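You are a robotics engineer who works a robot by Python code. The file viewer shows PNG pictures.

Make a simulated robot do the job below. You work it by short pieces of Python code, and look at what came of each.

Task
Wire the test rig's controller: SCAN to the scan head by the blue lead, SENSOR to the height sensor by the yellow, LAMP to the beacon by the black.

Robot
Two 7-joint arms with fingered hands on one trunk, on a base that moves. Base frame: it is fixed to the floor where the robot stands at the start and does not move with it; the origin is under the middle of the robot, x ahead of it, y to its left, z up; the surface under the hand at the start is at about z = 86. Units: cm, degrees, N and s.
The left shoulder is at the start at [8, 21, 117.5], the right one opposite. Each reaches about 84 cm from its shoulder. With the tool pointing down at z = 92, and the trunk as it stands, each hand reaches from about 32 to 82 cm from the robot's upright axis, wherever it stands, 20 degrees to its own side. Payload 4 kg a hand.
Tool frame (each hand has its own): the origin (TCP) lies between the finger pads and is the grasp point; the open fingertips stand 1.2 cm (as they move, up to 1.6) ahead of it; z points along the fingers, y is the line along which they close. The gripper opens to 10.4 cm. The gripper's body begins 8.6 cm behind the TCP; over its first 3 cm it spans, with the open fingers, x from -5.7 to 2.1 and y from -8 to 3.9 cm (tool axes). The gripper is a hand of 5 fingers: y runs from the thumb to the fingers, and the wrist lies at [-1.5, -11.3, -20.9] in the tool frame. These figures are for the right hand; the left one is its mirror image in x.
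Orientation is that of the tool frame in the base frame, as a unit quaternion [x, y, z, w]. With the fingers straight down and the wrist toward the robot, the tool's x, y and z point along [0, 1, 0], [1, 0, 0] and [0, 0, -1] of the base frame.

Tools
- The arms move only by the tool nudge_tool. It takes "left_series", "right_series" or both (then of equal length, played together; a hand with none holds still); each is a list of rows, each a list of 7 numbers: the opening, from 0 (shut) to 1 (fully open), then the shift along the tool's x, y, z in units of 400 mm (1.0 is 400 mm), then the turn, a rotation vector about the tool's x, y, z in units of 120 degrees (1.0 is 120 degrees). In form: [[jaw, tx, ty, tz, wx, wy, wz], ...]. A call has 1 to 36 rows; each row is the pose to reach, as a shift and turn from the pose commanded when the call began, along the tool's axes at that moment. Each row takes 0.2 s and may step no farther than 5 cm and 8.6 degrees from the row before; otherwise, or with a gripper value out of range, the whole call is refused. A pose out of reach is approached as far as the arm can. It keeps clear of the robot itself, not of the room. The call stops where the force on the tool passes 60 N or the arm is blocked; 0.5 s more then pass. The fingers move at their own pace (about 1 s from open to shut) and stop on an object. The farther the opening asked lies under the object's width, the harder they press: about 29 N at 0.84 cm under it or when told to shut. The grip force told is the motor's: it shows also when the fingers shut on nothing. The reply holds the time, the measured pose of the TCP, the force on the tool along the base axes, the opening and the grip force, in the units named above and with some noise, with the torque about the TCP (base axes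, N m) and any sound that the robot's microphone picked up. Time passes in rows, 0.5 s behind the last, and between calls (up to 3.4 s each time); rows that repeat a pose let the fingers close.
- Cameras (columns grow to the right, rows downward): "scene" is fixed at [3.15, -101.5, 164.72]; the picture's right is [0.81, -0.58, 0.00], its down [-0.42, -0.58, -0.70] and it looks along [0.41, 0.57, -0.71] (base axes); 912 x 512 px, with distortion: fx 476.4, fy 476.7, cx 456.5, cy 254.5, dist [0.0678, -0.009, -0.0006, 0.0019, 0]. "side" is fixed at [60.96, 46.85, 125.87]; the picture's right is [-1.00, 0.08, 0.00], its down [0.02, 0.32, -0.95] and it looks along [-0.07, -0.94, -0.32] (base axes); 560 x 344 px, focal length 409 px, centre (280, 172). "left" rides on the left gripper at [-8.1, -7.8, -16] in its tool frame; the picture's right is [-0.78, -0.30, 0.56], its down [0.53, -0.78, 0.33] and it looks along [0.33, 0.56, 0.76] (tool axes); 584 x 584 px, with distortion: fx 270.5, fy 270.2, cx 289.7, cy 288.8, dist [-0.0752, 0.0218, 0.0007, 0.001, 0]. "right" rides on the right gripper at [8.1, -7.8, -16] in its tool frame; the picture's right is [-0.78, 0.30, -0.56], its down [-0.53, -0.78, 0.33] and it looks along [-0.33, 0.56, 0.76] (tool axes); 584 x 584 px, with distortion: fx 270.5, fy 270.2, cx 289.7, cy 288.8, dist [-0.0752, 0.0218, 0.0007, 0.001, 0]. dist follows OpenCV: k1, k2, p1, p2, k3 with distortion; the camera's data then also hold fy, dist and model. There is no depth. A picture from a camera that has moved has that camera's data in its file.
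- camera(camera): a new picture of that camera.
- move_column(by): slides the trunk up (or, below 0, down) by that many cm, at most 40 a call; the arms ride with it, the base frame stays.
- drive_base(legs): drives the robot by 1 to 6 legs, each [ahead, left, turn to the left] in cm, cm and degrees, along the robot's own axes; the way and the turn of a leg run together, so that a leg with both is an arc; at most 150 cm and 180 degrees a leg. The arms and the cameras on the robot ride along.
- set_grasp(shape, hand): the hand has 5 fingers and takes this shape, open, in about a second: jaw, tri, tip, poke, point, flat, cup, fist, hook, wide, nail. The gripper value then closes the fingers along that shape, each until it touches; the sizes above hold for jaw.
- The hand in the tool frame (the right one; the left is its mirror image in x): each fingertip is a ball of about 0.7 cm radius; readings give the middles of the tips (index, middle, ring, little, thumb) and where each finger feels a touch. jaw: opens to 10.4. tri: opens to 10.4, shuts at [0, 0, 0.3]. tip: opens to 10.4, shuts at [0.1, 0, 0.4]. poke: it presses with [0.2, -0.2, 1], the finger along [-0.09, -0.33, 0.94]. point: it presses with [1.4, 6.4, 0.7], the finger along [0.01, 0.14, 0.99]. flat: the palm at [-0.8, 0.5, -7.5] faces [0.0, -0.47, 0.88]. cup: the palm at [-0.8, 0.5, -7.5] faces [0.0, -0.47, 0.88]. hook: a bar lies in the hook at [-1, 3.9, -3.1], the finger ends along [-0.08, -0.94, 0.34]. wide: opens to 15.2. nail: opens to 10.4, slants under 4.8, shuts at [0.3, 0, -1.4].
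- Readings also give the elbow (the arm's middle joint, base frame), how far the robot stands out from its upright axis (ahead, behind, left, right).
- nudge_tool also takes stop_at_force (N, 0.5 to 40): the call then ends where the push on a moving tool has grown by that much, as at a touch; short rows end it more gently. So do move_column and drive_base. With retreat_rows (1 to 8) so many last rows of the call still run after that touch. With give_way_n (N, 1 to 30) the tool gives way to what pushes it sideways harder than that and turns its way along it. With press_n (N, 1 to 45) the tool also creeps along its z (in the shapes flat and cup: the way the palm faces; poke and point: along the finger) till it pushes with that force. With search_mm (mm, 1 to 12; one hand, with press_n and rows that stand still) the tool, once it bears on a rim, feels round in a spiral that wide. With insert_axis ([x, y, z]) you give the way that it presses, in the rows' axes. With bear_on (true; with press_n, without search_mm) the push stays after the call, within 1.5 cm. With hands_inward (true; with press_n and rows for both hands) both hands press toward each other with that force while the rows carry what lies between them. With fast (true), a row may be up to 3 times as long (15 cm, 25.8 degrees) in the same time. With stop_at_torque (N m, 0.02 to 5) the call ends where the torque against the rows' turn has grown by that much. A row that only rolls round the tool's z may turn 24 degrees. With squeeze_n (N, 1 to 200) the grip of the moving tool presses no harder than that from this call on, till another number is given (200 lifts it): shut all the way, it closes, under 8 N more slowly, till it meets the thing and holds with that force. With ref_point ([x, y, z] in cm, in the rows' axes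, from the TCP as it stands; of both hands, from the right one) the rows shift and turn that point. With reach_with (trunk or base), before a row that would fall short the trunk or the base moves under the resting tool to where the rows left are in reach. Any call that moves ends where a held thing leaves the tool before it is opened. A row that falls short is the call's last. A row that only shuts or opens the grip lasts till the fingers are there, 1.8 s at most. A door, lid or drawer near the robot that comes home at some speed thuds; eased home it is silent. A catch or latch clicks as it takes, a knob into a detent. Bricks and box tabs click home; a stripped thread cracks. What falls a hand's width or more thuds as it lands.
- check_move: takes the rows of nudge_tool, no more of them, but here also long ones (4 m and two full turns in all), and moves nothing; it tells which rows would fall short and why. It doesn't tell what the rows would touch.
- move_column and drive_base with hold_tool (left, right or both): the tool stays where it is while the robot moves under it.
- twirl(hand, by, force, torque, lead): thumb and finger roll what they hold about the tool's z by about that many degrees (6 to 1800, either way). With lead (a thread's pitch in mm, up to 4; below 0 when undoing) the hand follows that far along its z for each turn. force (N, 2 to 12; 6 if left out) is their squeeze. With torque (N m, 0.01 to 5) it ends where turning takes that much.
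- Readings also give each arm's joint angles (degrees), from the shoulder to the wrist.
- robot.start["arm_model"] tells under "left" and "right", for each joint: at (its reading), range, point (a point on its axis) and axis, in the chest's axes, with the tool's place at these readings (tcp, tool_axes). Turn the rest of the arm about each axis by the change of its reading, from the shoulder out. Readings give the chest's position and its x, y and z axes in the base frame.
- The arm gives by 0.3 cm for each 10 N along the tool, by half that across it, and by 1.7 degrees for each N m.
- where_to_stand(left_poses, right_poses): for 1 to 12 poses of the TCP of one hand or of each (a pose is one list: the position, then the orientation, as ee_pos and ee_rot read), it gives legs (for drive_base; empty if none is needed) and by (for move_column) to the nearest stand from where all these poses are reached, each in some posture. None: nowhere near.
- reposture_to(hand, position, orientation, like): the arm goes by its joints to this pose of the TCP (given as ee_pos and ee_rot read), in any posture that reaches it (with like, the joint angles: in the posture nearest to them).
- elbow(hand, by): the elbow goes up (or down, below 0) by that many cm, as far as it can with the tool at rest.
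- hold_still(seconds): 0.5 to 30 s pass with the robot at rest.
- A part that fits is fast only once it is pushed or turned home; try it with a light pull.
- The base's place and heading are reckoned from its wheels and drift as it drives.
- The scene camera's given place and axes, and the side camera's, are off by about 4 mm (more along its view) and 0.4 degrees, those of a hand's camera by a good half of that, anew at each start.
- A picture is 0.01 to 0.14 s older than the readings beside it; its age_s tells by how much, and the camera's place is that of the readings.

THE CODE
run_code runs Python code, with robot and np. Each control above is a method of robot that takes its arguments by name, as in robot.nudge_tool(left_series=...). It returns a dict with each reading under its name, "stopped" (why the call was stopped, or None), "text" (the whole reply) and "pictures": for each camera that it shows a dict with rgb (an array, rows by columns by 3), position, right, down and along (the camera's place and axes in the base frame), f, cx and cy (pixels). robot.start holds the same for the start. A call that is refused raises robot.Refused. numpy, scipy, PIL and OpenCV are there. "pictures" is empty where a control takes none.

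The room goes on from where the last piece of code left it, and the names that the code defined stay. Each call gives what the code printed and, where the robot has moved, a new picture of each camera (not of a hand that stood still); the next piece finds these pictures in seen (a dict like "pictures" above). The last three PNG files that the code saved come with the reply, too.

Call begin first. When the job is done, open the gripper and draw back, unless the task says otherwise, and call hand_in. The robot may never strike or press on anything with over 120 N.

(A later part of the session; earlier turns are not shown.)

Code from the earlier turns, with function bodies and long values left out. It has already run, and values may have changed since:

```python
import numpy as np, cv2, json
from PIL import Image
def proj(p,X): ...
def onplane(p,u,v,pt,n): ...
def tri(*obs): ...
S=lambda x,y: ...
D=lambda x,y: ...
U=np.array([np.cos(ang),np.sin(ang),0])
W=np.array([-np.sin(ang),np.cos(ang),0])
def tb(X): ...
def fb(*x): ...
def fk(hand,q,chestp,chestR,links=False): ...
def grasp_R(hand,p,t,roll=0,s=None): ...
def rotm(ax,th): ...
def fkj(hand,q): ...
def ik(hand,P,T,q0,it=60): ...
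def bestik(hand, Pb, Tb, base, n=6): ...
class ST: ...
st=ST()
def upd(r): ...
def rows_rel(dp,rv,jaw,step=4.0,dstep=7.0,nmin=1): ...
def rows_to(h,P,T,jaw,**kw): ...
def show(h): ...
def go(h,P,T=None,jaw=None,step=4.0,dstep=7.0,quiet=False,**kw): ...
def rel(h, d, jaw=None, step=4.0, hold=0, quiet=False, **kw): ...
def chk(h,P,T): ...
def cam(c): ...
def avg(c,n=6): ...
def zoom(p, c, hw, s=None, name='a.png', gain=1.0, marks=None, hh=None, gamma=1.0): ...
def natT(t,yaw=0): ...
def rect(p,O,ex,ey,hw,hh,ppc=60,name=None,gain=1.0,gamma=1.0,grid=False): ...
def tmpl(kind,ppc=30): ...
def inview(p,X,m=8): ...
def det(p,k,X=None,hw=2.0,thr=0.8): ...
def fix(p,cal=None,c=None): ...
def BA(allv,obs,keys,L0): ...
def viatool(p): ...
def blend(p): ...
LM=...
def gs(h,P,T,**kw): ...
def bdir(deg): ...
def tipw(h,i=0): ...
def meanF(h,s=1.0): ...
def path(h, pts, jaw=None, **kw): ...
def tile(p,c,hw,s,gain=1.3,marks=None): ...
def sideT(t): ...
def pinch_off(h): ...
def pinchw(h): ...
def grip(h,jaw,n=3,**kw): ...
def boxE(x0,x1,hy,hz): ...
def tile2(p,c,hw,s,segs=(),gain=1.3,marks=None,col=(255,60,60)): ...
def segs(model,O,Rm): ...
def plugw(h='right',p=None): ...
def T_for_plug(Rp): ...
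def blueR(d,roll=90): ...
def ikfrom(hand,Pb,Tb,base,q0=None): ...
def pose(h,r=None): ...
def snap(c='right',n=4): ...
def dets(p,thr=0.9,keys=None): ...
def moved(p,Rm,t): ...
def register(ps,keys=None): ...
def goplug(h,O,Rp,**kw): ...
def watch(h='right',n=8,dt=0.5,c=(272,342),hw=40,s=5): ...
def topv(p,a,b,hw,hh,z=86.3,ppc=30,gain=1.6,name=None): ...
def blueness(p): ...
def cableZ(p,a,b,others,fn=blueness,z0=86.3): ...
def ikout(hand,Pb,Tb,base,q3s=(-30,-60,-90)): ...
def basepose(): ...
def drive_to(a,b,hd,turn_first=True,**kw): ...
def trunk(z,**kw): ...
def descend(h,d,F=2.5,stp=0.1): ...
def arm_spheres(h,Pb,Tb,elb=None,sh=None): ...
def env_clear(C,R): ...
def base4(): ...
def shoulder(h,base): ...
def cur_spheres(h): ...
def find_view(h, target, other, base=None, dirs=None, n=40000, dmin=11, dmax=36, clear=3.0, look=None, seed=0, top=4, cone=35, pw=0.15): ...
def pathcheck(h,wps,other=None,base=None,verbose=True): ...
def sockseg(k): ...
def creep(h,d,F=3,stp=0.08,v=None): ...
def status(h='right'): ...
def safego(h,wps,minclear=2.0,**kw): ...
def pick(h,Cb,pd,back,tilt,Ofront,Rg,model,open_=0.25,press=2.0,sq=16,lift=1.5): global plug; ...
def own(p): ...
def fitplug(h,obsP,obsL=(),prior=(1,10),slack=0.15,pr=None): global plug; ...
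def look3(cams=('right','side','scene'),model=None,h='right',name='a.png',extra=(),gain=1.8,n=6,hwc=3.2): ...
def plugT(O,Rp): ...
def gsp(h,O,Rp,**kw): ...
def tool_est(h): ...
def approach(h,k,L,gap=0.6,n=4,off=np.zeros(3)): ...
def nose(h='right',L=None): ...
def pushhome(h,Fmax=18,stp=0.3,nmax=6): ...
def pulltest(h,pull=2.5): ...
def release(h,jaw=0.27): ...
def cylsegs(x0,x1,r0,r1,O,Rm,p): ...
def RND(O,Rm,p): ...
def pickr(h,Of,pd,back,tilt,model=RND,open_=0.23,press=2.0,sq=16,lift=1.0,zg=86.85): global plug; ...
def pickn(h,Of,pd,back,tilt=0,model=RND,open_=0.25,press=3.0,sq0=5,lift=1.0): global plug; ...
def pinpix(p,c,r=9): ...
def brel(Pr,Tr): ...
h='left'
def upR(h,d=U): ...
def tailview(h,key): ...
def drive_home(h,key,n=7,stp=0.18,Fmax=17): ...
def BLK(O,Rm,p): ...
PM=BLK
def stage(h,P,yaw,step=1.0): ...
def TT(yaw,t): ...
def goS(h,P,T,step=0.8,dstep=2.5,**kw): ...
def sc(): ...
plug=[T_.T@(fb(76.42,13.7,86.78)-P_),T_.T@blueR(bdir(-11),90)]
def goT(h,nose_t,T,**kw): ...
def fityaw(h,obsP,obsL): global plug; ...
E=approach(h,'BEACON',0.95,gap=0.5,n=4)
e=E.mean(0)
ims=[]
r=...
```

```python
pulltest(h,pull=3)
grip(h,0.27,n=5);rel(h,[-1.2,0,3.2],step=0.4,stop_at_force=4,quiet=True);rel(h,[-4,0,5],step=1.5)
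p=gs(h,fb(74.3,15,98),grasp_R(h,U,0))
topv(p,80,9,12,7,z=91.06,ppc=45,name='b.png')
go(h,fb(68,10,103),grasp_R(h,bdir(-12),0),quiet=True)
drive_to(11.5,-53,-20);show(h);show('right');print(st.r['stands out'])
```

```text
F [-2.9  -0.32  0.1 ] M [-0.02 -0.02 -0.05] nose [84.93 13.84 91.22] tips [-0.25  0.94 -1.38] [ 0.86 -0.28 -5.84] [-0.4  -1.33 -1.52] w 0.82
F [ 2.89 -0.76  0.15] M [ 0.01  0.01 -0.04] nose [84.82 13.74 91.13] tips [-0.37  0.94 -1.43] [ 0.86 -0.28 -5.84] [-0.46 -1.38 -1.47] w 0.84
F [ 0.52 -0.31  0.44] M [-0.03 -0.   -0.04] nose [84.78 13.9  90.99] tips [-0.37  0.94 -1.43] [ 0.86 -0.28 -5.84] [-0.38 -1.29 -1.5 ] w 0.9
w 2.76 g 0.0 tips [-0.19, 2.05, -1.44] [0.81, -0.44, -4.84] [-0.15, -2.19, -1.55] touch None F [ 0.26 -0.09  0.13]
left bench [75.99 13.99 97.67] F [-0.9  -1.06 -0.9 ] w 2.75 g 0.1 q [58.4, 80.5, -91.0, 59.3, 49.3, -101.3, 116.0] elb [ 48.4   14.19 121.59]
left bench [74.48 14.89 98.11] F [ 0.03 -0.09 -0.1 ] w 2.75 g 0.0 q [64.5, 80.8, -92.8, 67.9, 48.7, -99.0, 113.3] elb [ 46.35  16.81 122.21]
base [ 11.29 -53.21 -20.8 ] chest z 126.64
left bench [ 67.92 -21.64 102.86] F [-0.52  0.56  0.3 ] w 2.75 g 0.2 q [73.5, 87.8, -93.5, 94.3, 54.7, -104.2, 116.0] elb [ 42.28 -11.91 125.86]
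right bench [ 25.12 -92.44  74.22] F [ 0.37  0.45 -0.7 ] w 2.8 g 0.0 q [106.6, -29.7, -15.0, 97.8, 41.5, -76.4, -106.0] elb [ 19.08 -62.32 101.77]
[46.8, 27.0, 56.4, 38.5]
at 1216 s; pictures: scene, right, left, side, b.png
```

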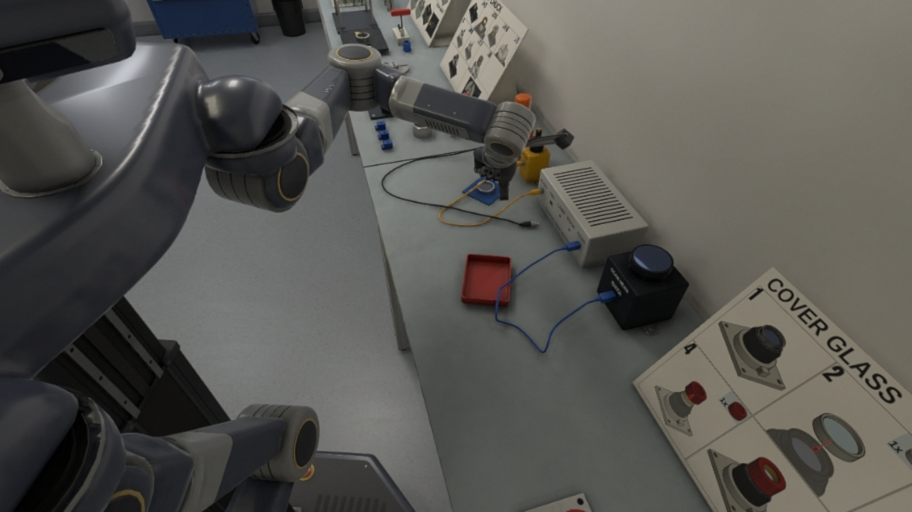

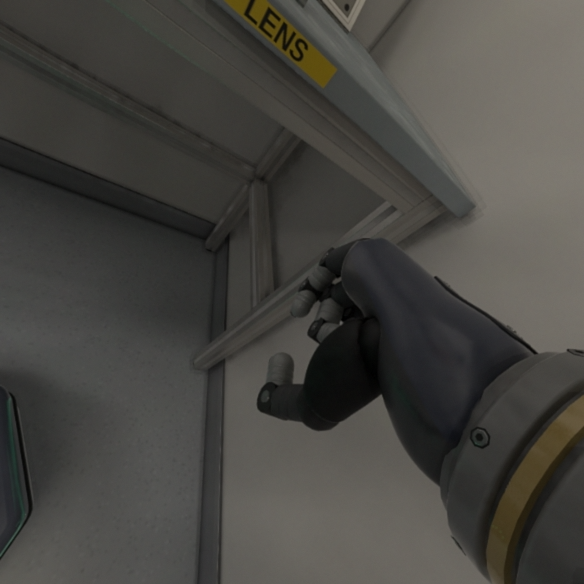

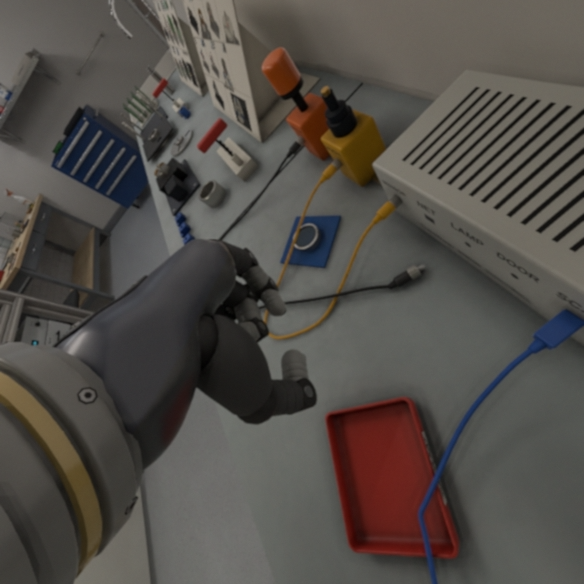

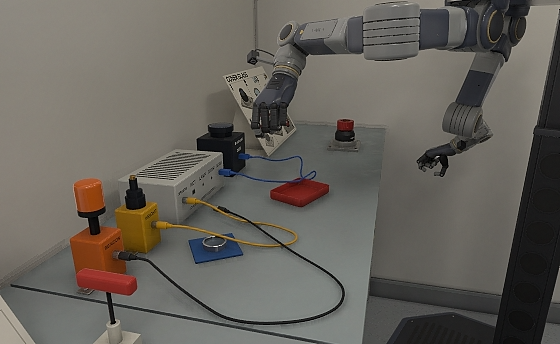

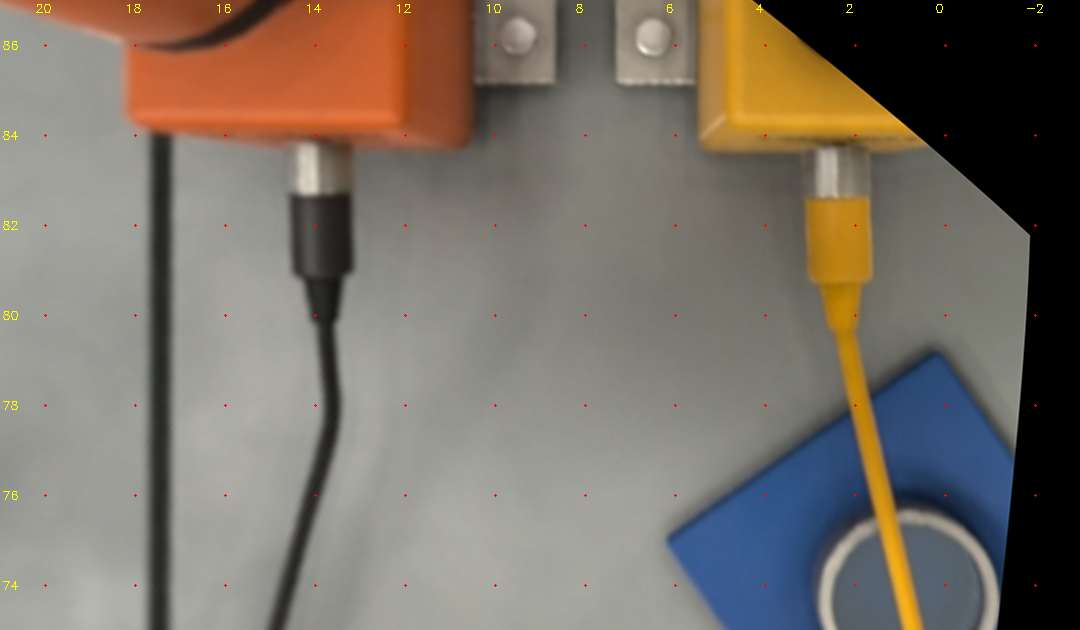

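```python
pa=gs(h,fb(66,-22,97),grasp_R(h,bdir(-22),0));register([pa],keys=['NET','LAMP','DOOR'])
pb=gs(h,fb(69,-17,95),grasp_R(h,bdir(-12),0));register([pb],keys=['NET','LAMP','DOOR'])
p=gs(h,fb(72,-12,95),grasp_R(h,bdir(-3),0))
topv(p,78,-16,7,6,z=86.78,ppc=70,name='b.png',gain=2.0)
Image.fromarray(np.hstack([tile2(pa,LM[k],22,10,sockseg(k),gain=1.6) for k in('NET','LAMP','DOOR')])).save('c.png')
```

```text
left bench [ 65.97 -22.02  97.14] F [-0.68  0.71 -1.1 ] w 2.75 g 0.0 q [78.4, 82.2, -102.3, 100.6, 46.1, -94.5, 114.6] elb [ 39.69 -10.39 123.16]
reg [-0.23  0.42  0.52  0.  ] rms 0.055683539980923846 [['NET', 'LAMP', 'DOOR']]
left bench [ 69.11 -17.1   94.75] F [-0.34 -0.54  0.8 ] w 2.75 g 0.1 q [75.6, 79.8, -102.2, 85.6, 45.7, -91.9, 113.7] elb [ 40.98 -11.49 121.98]
reg [0.07 0.13 0.09 0.  ] rms 0.07288344749034535 [['NET', 'LAMP']]
left bench [ 72.1  -11.86  94.9 ] F [-0.81 -0.39 -0.9 ] w 2.75 g 0.1 q [72.5, 80.9, -99.7, 70.7, 49.3, -90.0, 110.3] elb [ 42.27 -12.17 121.93]
at 1221 s; pictures: scene, left, side, b.png, c.png
```

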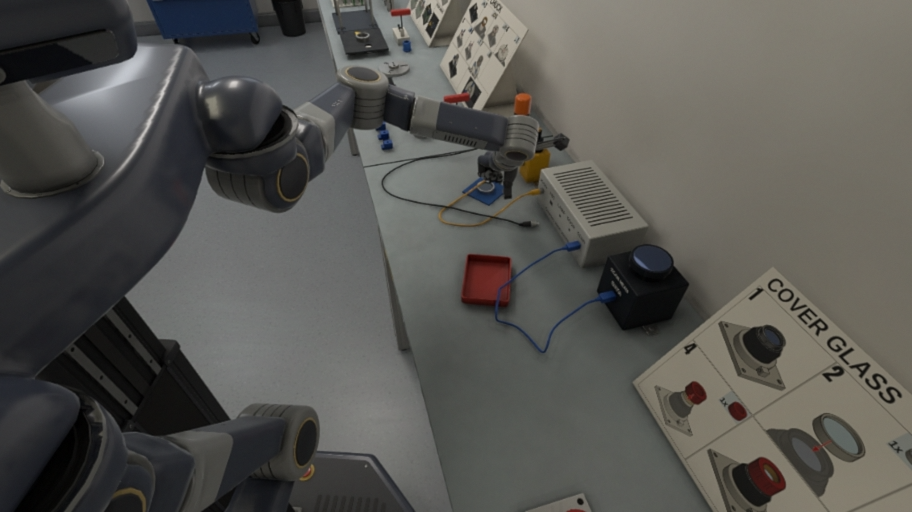

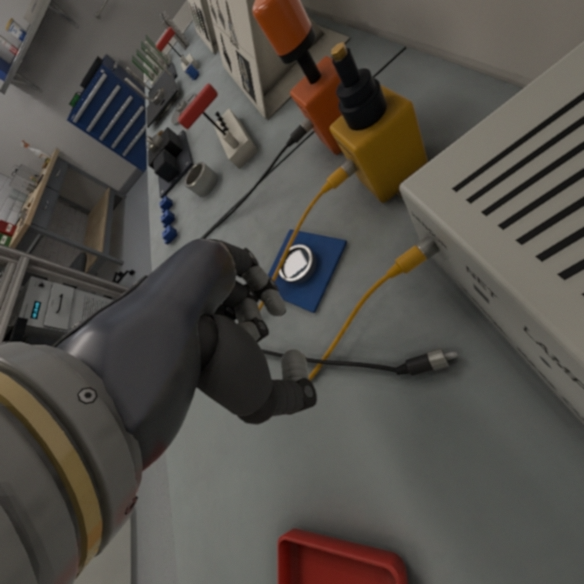

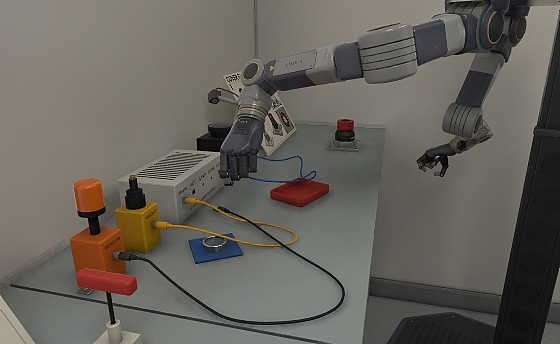

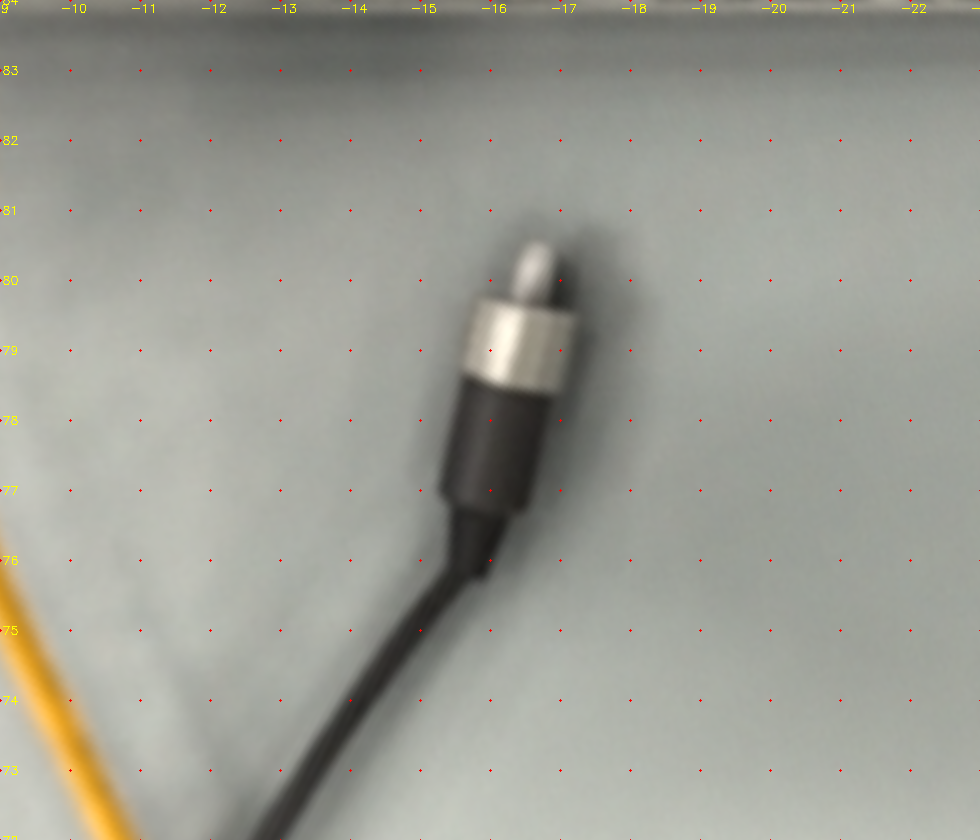

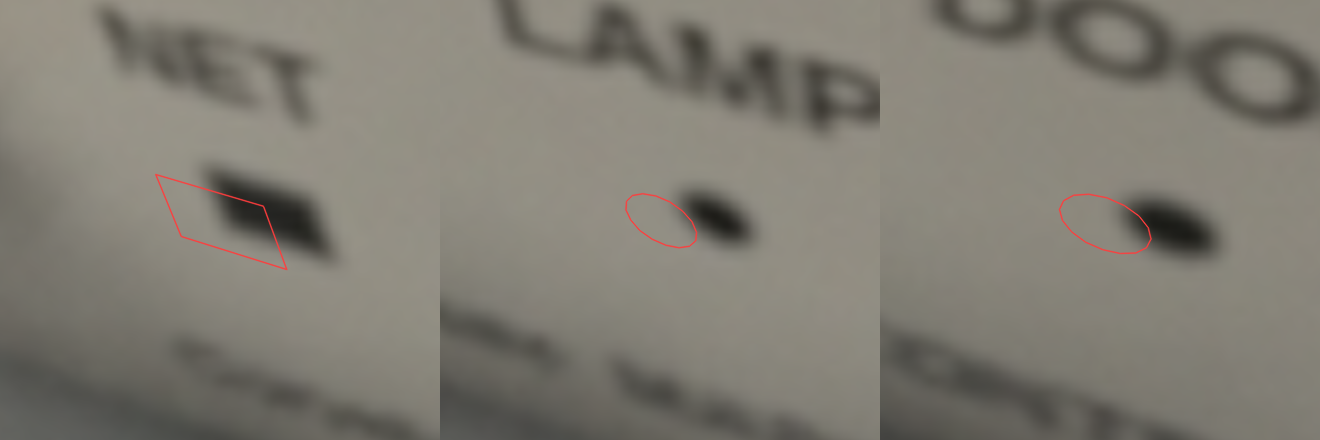

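```python
K2=fb(79.65,-16.5,86.78);pd=bdir(-8)
grip(h,0.22,n=4,squeeze_n=5)
go(h,fb(77.4,-16.3,92),grasp_R(h,pd,0),quiet=True,step=1.5)
go(h,fb(77.4,-16.3,88.5),grasp_R(h,pd,0),quiet=True,step=0.5,stop_at_force=3)
pickn(h,K2-W*0.05,pd,2.0,model=BLK,open_=0.22)
grip(h,0,n=3,squeeze_n=7)
```

```text
w 2.23 g 0.1 tips [-0.33, 1.84, -1.3] [0.8, -0.35, -4.66] [-0.15, -1.96, -1.48] touch None F [ 0.06 -0.11  0.06]
err [-0.02  0.03 -0.2 ]
w 2.23 g 0.1 tips [-0.33, 1.9, -1.36] [0.8, -0.35, -4.66] [-0.15, -1.96, -1.48] touch [[-0.62, 1.41, -0.74], None, None, None, [-0.19, -1.9, -0.72]] F [-0.07 -0.15  1.11]
left bench [ 77.56 -16.43  85.28] F [-0.17  0.47  4.2 ] w 2.23 g 0.1 q [56.6, 70.6, -101.9, 49.5, 44.5, -77.9, 109.6] elb [ 47.27 -18.58 117.2 ]
w 1.01 g 5.1 tips [-0.39, 1.13, -1.41] [0.79, -0.41, -5.7] [-0.37, -1.36, -1.46] touch [[-0.56, 0.92, -1.1], None, None, None, [-0.33, -0.77, -1.54]] F [-0.1   0.53  2.98]
left bench [ 77.54 -16.42  85.24] F [0.59 0.74 4.3 ] w 1.01 g 5.1 q [56.6, 70.6, -101.9, 49.6, 44.4, -77.9, 109.7] elb [ 47.35 -18.86 117.12]
[-2.11  0.18 -1.54]
[-0.07  0.14 -0.29] [[-0.31, 1.08, -1.37], [0.81, -0.21, -5.69], [2.56, -0.61, -6.38], [3.66, -0.58, -6.91], [-0.37, -1.36, -1.46]] [[-0.36, 0.59, -1.4], None, None, None, [-0.29, -0.75, -1.52]]
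w 0.91 g 6.8 tips [-0.31, 1.0, -1.44] [0.69, -0.24, -5.81] [-0.19, -1.38, -1.47] touch [[-0.27, 0.61, -1.37], None, None, None, [-0.29, -0.82, -1.48]] F [-0.15  0.1  -0.02]
at 1236 s; pictures: scene, left, side, b.png
```

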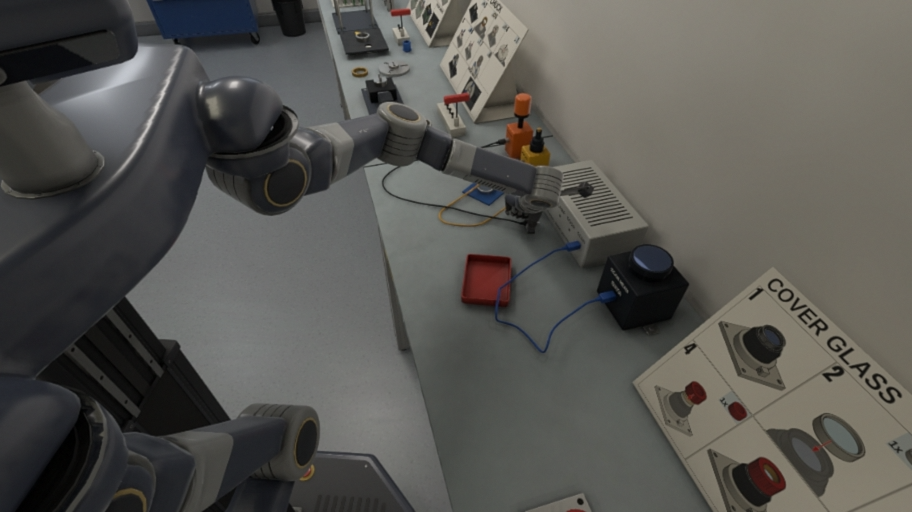

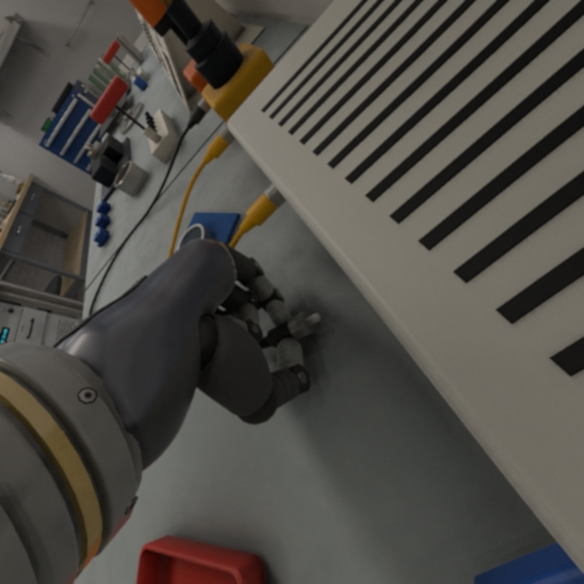

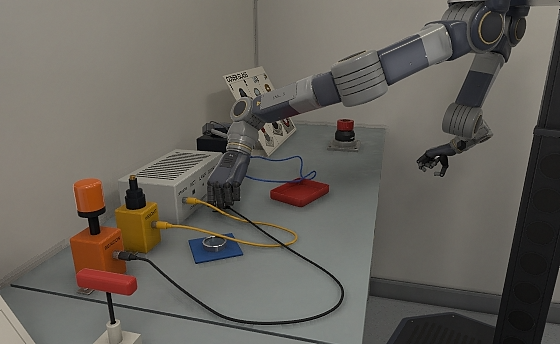

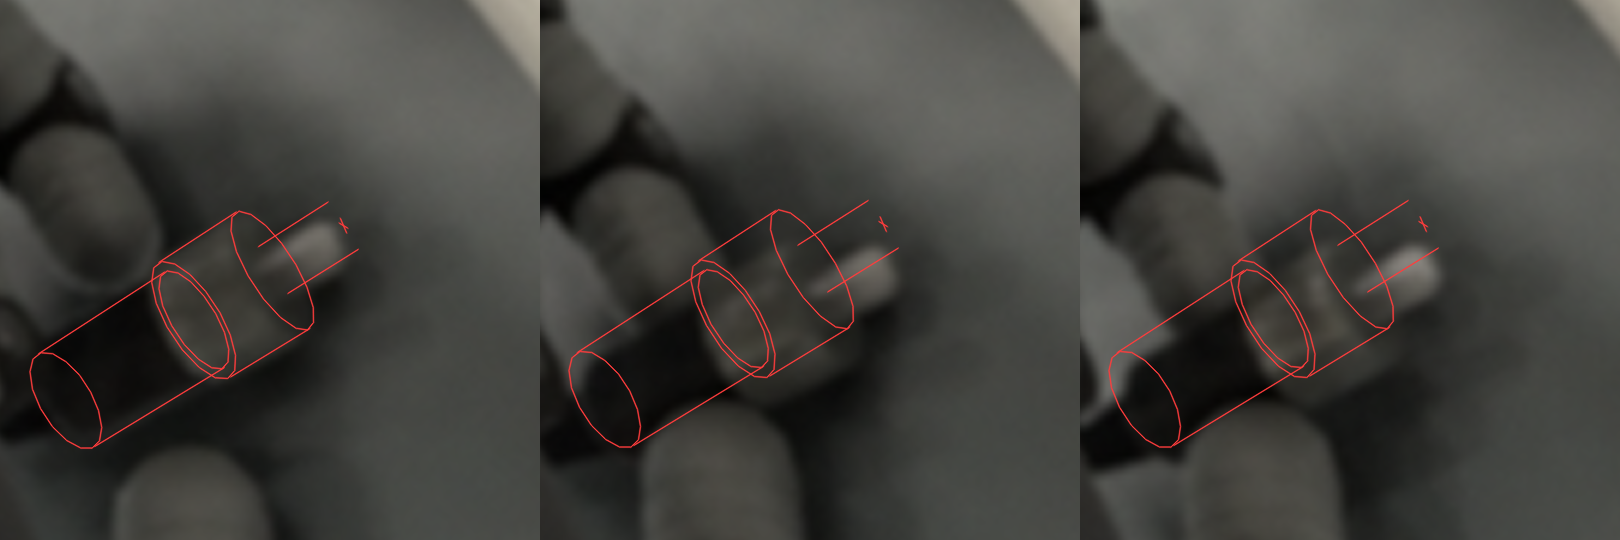

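```python
rel(h,[-1.5,-1.0,4],step=0.5,quiet=True,stop_at_force=4)
O0=fb(73,-17.5,96);d_=bdir(8);Rm_=rotm(d_,np.radians(30))@upR(h,d_)
wp=[plugT(O0,upR(h,U)),plugT(O0,Rm_)];pathcheck(h,wp)
if safego(h,wp,step=0.8,dstep=3,minclear=1.5):
    upd(robot.hold_still(seconds=0.7));pr=own(snap(h,8));psd=snap('side',8)
    zr=zoom(pr,np.array([292.,332.]),38,11,'a.png',2.0)
    zs=zoom(psd,plugw(h)[0]-U*1.5,20,24,'b.png',1.6,hh=14)
```

```text
to [ 71. -18.  94.] env 3.8 (0, 'table') arm 28.7 margin 18 err 0.00 q [  68.   79. -100.   75.   50.  -97.  120.]
to [ 71. -17.  95.] env 6.6 (0, 'tray') arm 27.9 margin 4 err 0.00 q [  48.   78. -116.   60.   46. -111.  136.]
left bench [ 70.98 -17.33  94.65] F [-0.08 -0.67 -1.1 ] w 0.87 g 6.5 q [49.5, 74.6, -109.6, 60.9, 37.8, -114.1, 133.2] elb [ 49.82 -21.45 119.52]
a.png origin 254 294 scale 11
b.png origin 227 158 scale 24
at 1244 s; pictures: scene, left, side, a.png, b.png
```

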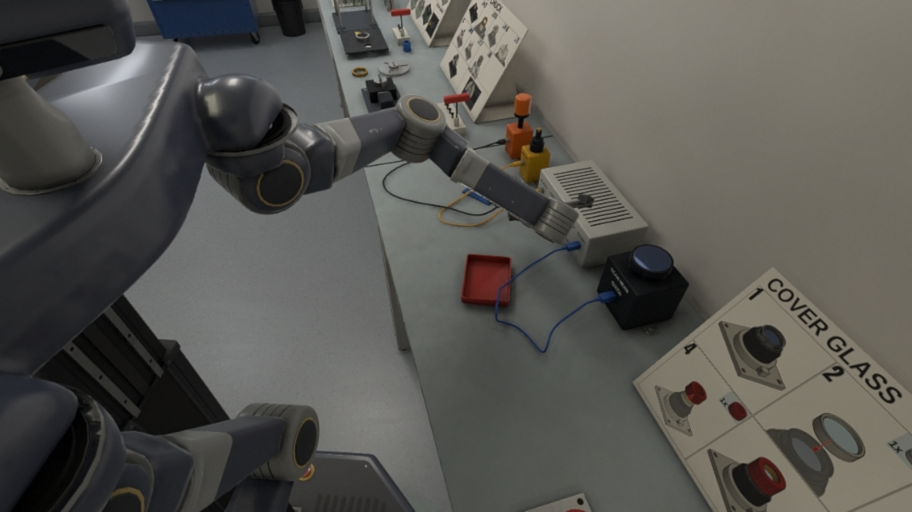

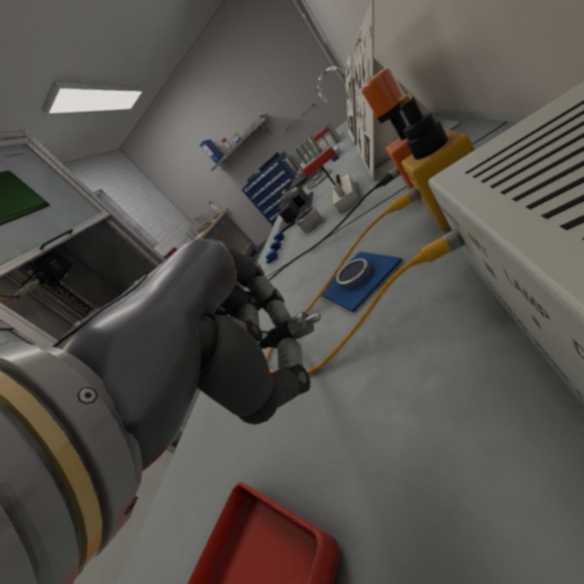

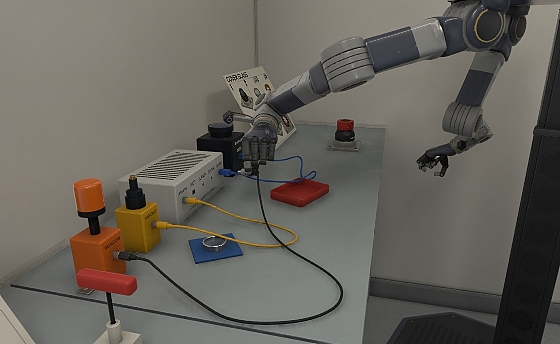

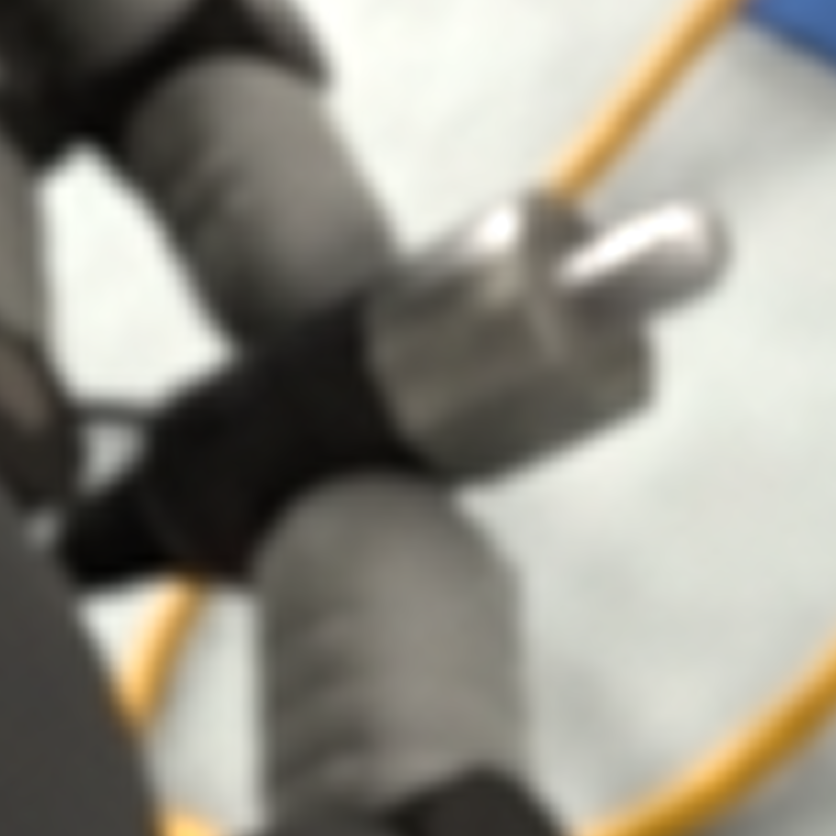

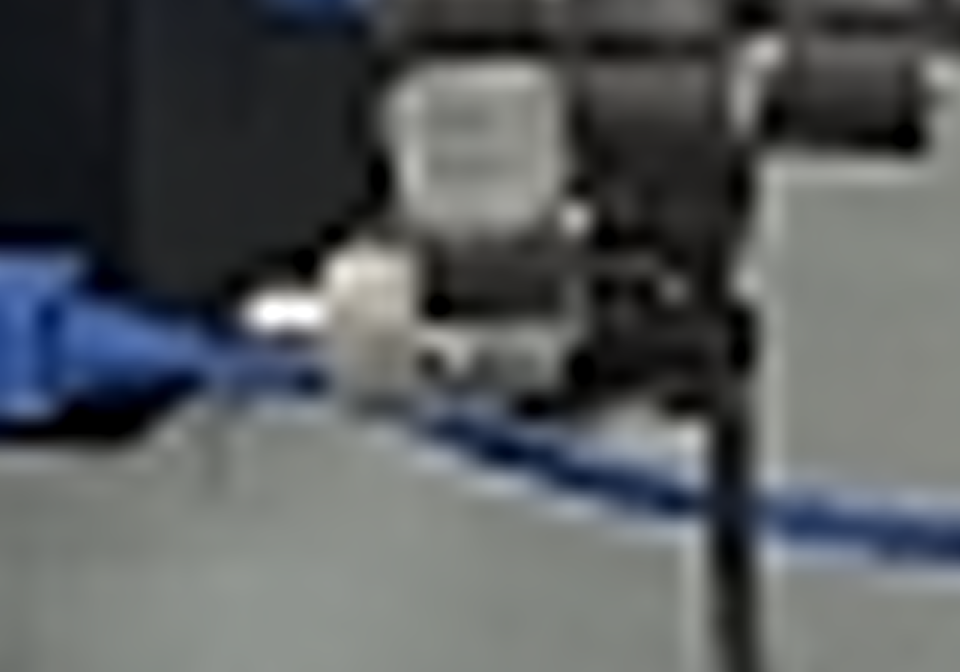

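```python
fitplug(h,[((0.95,0,0),zr(714,240)),((0,0,0),zr(592,294)),((0.95,0,0),zs(243,318))],[((0,0,0),(-4,0,0),zr(68,548)),((0,0,0),(-4,0,0),zr(185,497)),((0,0,0),(-4,0,0),zs(370,322)),((0,0,0),(-4,0,0),zs(720,346))],prior=(0.5,8),slack=0.12)
yw=np.degrees(np.arctan2(-plug[1][1,0],-plug[1][0,0]));print(yw)
pa=goT(h,fb(71.5,-20,93),grasp_R(h,bdir(-10),0));pb=goT(h,fb(72,-20,91.3),grasp_R(h,bdir(-6),0))
register([pa,pb],keys=['NET','LAMP','DOOR'])
Tu=grasp_R(h,bdir(yw*0.7),0)
pc=goT(h,LM['LAMP']-U*10,Tu);Image.fromarray(np.hstack([tile2(pc,LM[k],22,10,sockseg(k),gain=1.6) for k in('NET','LAMP','DOOR')])).save('c.png')
pc=goT(h,LM['LAMP']-U*5,Tu);pr=own(pc)
zr=zoom(pr,np.array([292.,332.]),38,11,'a.png',2.2)
```

```text
delta [ 0.06 -0.47  0.02 -0.04 -7.33  2.7   0.02  0.01 -0.03] rms 0.35620723310818225 
 [-2.05 -0.29 -1.52] [-0.99 -0.13 -0.05] [ 0.05  0.01 -1.  ]
7.193322644902434
reg [ 0.02 -0.    0.01 -0.  ] rms 0.35144887951547554 [['NET', 'LAMP'], ['NET', 'LAMP']]
a.png origin 254 294 scale 11
at 1252 s; pictures: scene, left, side, c.png, a.png
```

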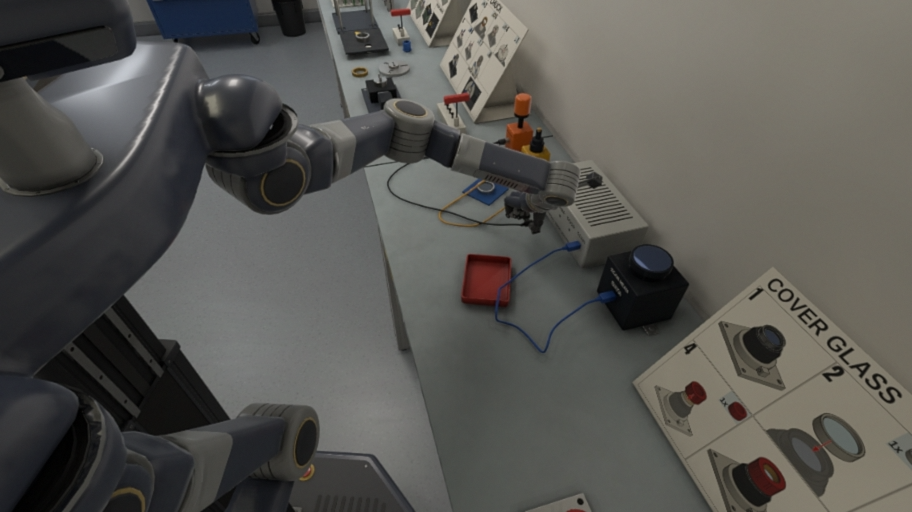

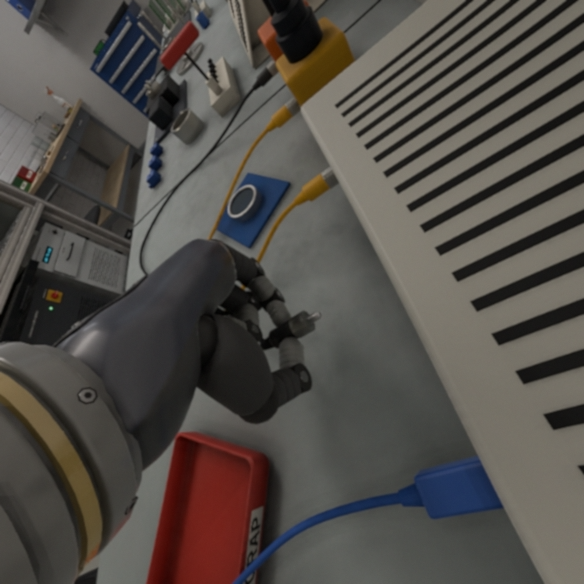

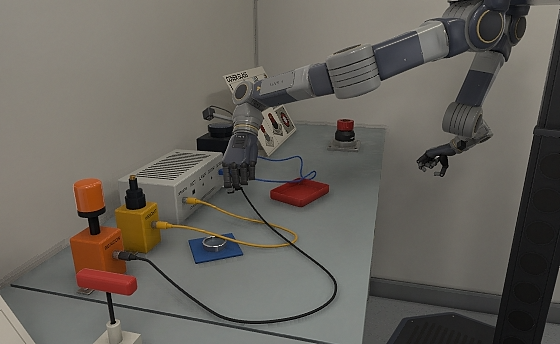

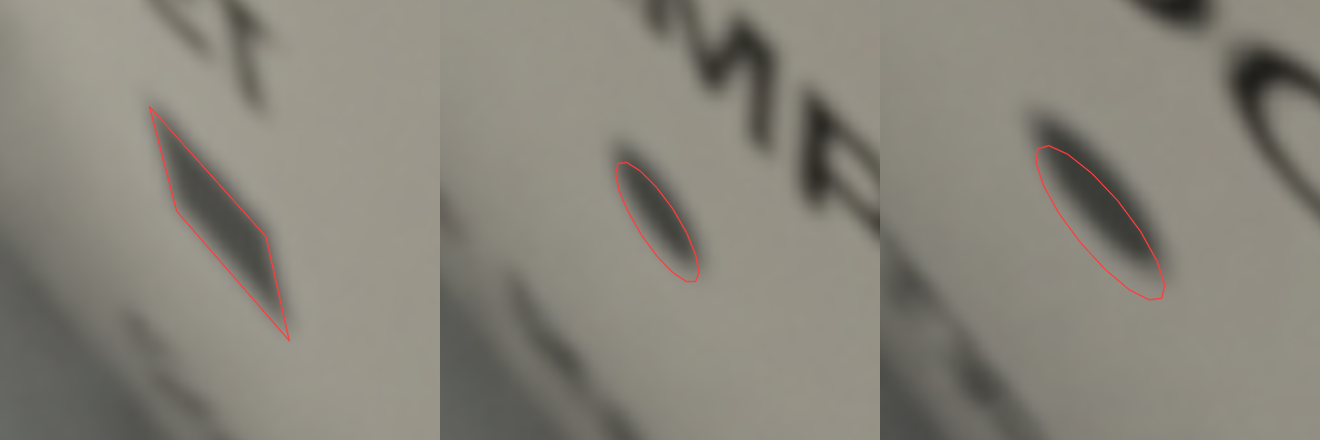

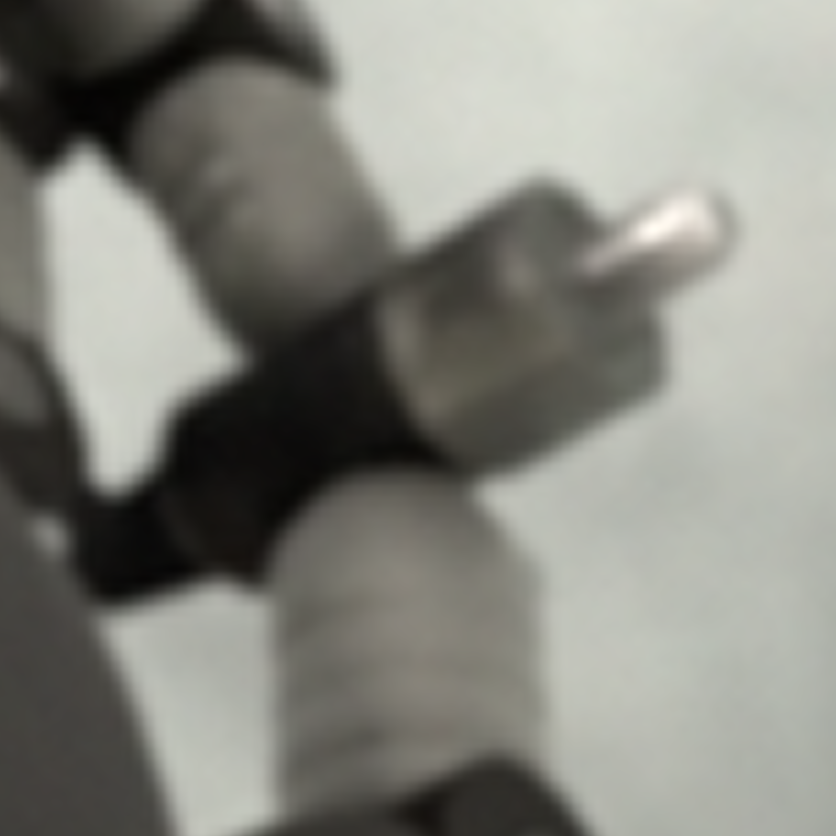

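```python
r=fityaw(h,[((0.95,0,0),zr(722,225)),((0,0,0),zr(603,277))],[((0,0,0),(-4,0,0),zr(88,562)),((0,0,0),(-4,0,0),zr(198,497))])
print(r)
print(plug)
yw=np.degrees(np.arctan2(-plug[1][1,0],-plug[1][0,0])); print(yw)
```

```text
[-0.09  0.04 -2.22] 0.6390283827875193 [-2.14 -0.26 -1.52] [-1.   -0.09 -0.05]
None
[array([-2.14, -0.26, -1.52]), array([[-1.  ,  0.05,  0.09],
       [-0.09,  0.  , -1.  ],
       [-0.05, -1.  , -0.  ]])]
4.973377461668121
at 1252 s; pictures: none, as the robot has not moved
```

```python
Tu=grasp_R(h,bdir(yw),0)
goT(h,LM['LAMP']-U*5.5,Tu)
print(nose(h))
E=approach(h,'LAMP',0.95,gap=1.6,n=5)
tailview(h,'LAMP')
```

```text
[ 78.21 -20.05  91.16]
[[-1.64  0.   -0.01]
 [-1.52  0.13 -0.21]
 [-1.65  0.02 -0.24]
 [-1.54  0.06 -0.15]
 [-1.5   0.15 -0.19]
 [-1.53  0.14 -0.25]]
at 1260 s; pictures: scene, left, side
```

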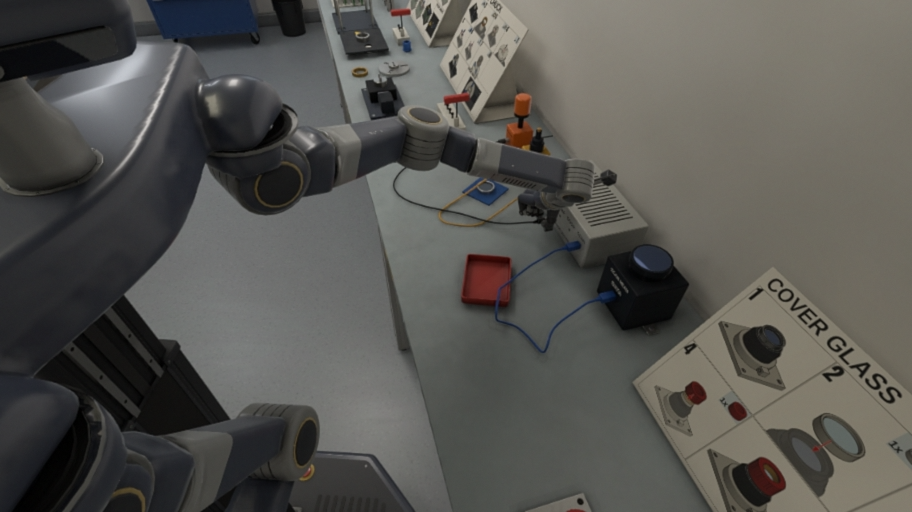

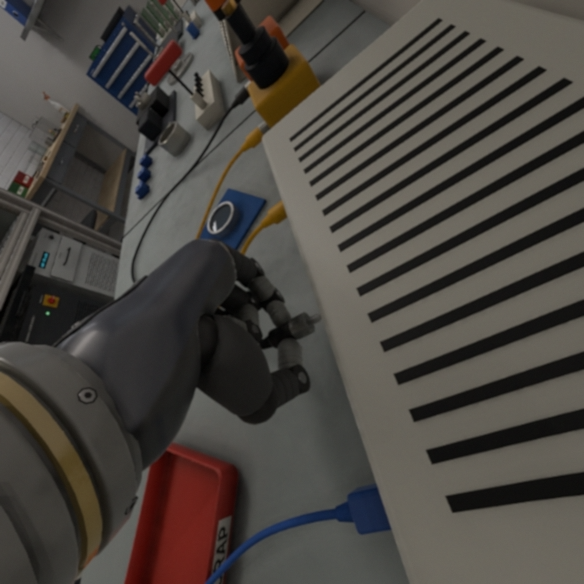

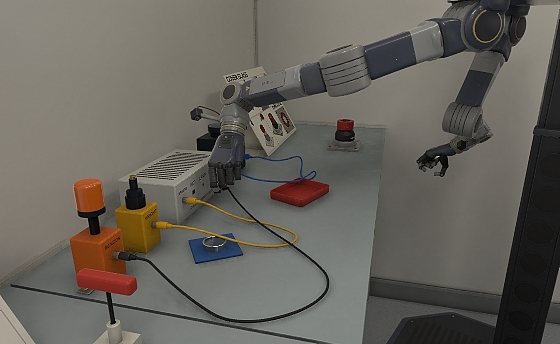

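```python
rel(h,[0,-0.06,0.2],step=0.2,quiet=True);upd(robot.hold_still(seconds=0.6))
E=approach(h,'LAMP',0.95,gap=0.5,n=4)
status(h)
im=tailview(h,'LAMP');Image.fromarray(im).save('b.png')
```

```text
[[-0.52  0.06 -0.06]
 [-0.59  0.1  -0.04]
 [-0.58  0.02  0.11]
 [-0.51  0.04 -0.05]
 [-0.59  0.01  0.06]]
F [-0.06  0.26 -0.16] M [ 0.01 -0.02 -0.02] nose [ 83.2  -20.07  91.13] tips [-0.31  1.03 -1.4 ] [ 0.73 -0.17 -5.87] [-0.22 -1.45 -1.53] w 0.8
at 1266 s; pictures: scene, left, side, b.png
```

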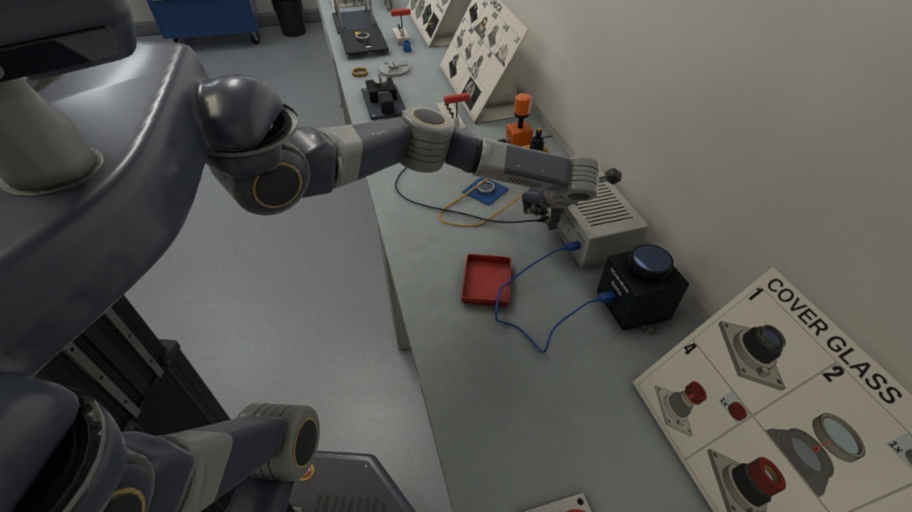

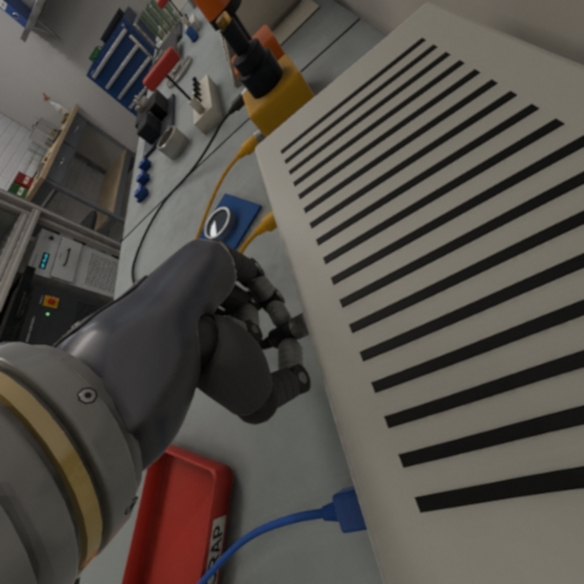

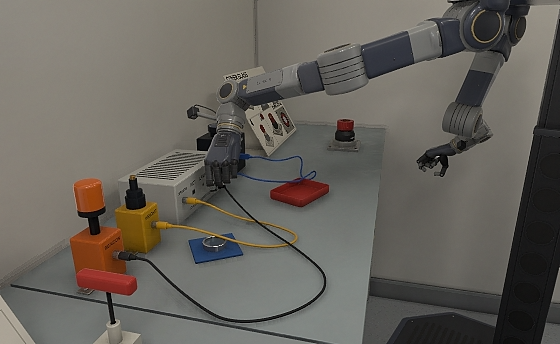

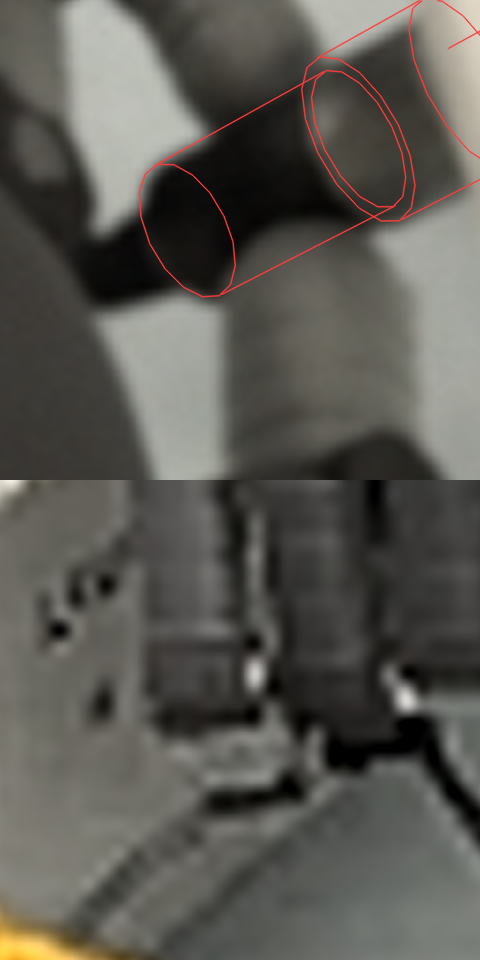

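```python
for k,v in LM.items(): print(k,tb(v))
```

```text
SENSOR [ 83.82 -10.    91.06]
NET [ 83.82 -15.    91.06]
LAMP [ 83.82 -20.    91.06]
DOOR [ 83.82 -25.    91.06]
SCAN [ 83.82 -30.    91.06]
DATA [ 83.82 -45.03  91.06]
HEIGHT [83.82  2.49 91.06]
BEACON [83.82 13.97 91.06]
at 1266 s; pictures: none, as the robot has not moved
```

```python
ps=snap('side',8)
zoom(ps,LM['LAMP'],55,hh=40,gain=1.6,marks=[LM[k] for k in ('SENSOR','NET','LAMP','DOOR','SCAN')],name='a.png')
```

```text
a.png origin 148 144 scale 9
at 1266 s; pictures: a.png
```

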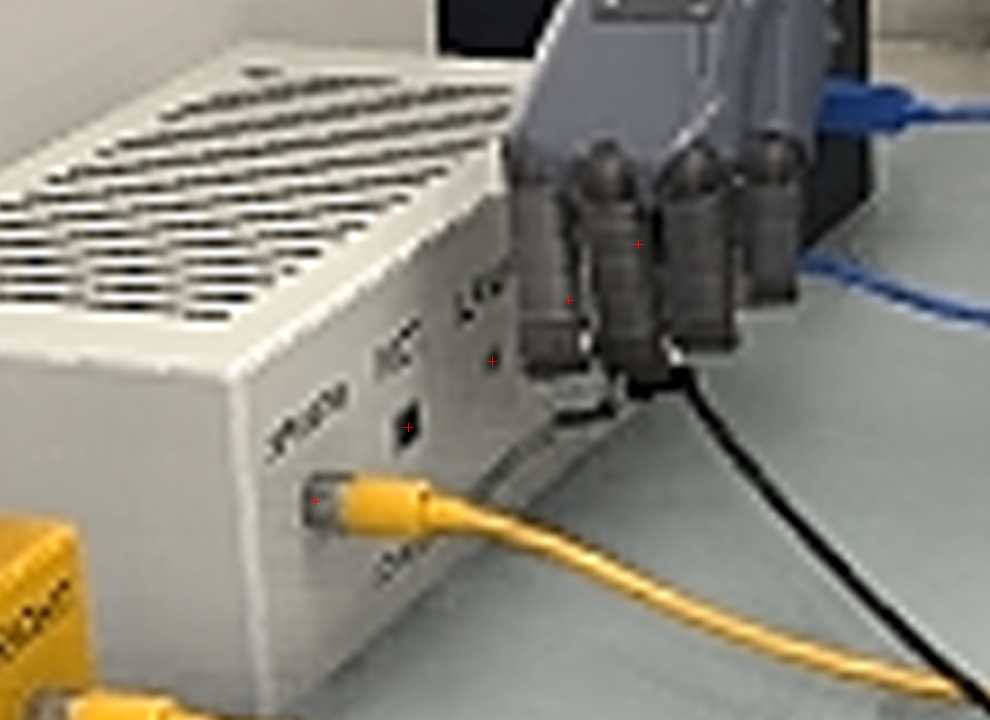

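```python
ps=snap('side',12)
P,T=tool_est(h)
tips=[P+T@np.array(t) for t in st.r[h+'_fingertips']]
print([tb(t) for t in tips])
c=proj(ps,LM['LAMP']-U*2.5)
i1=tile2(ps,c,20,12,PM(*plugw(h),ps),gain=1.6)
i2=tile2(ps,c,20,12,gain=1.6)
Image.fromarray(np.hstack([i1,i2])).save('a.png')
zoom(ps,c,20,s=24,gain=1.6,marks=[tips[0],tips[1],tips[4],LM['LAMP']],name='b.png')
pl=own(snap(h,6));zr=zoom(pl,(285,335),45,gain=2.0,name='c.png')
```

```text
[array([ 80.34, -18.85,  90.95]), array([ 79.39, -20.15,  95.42]), array([ 77.53, -20.57,  96.08]), array([ 76.45, -20.84,  96.65]), array([ 80.46, -21.33,  91.08])]
b.png origin 192 165 scale 24
c.png origin 240 290 scale 11
at 1266 s; pictures: a.png, b.png, c.png
```

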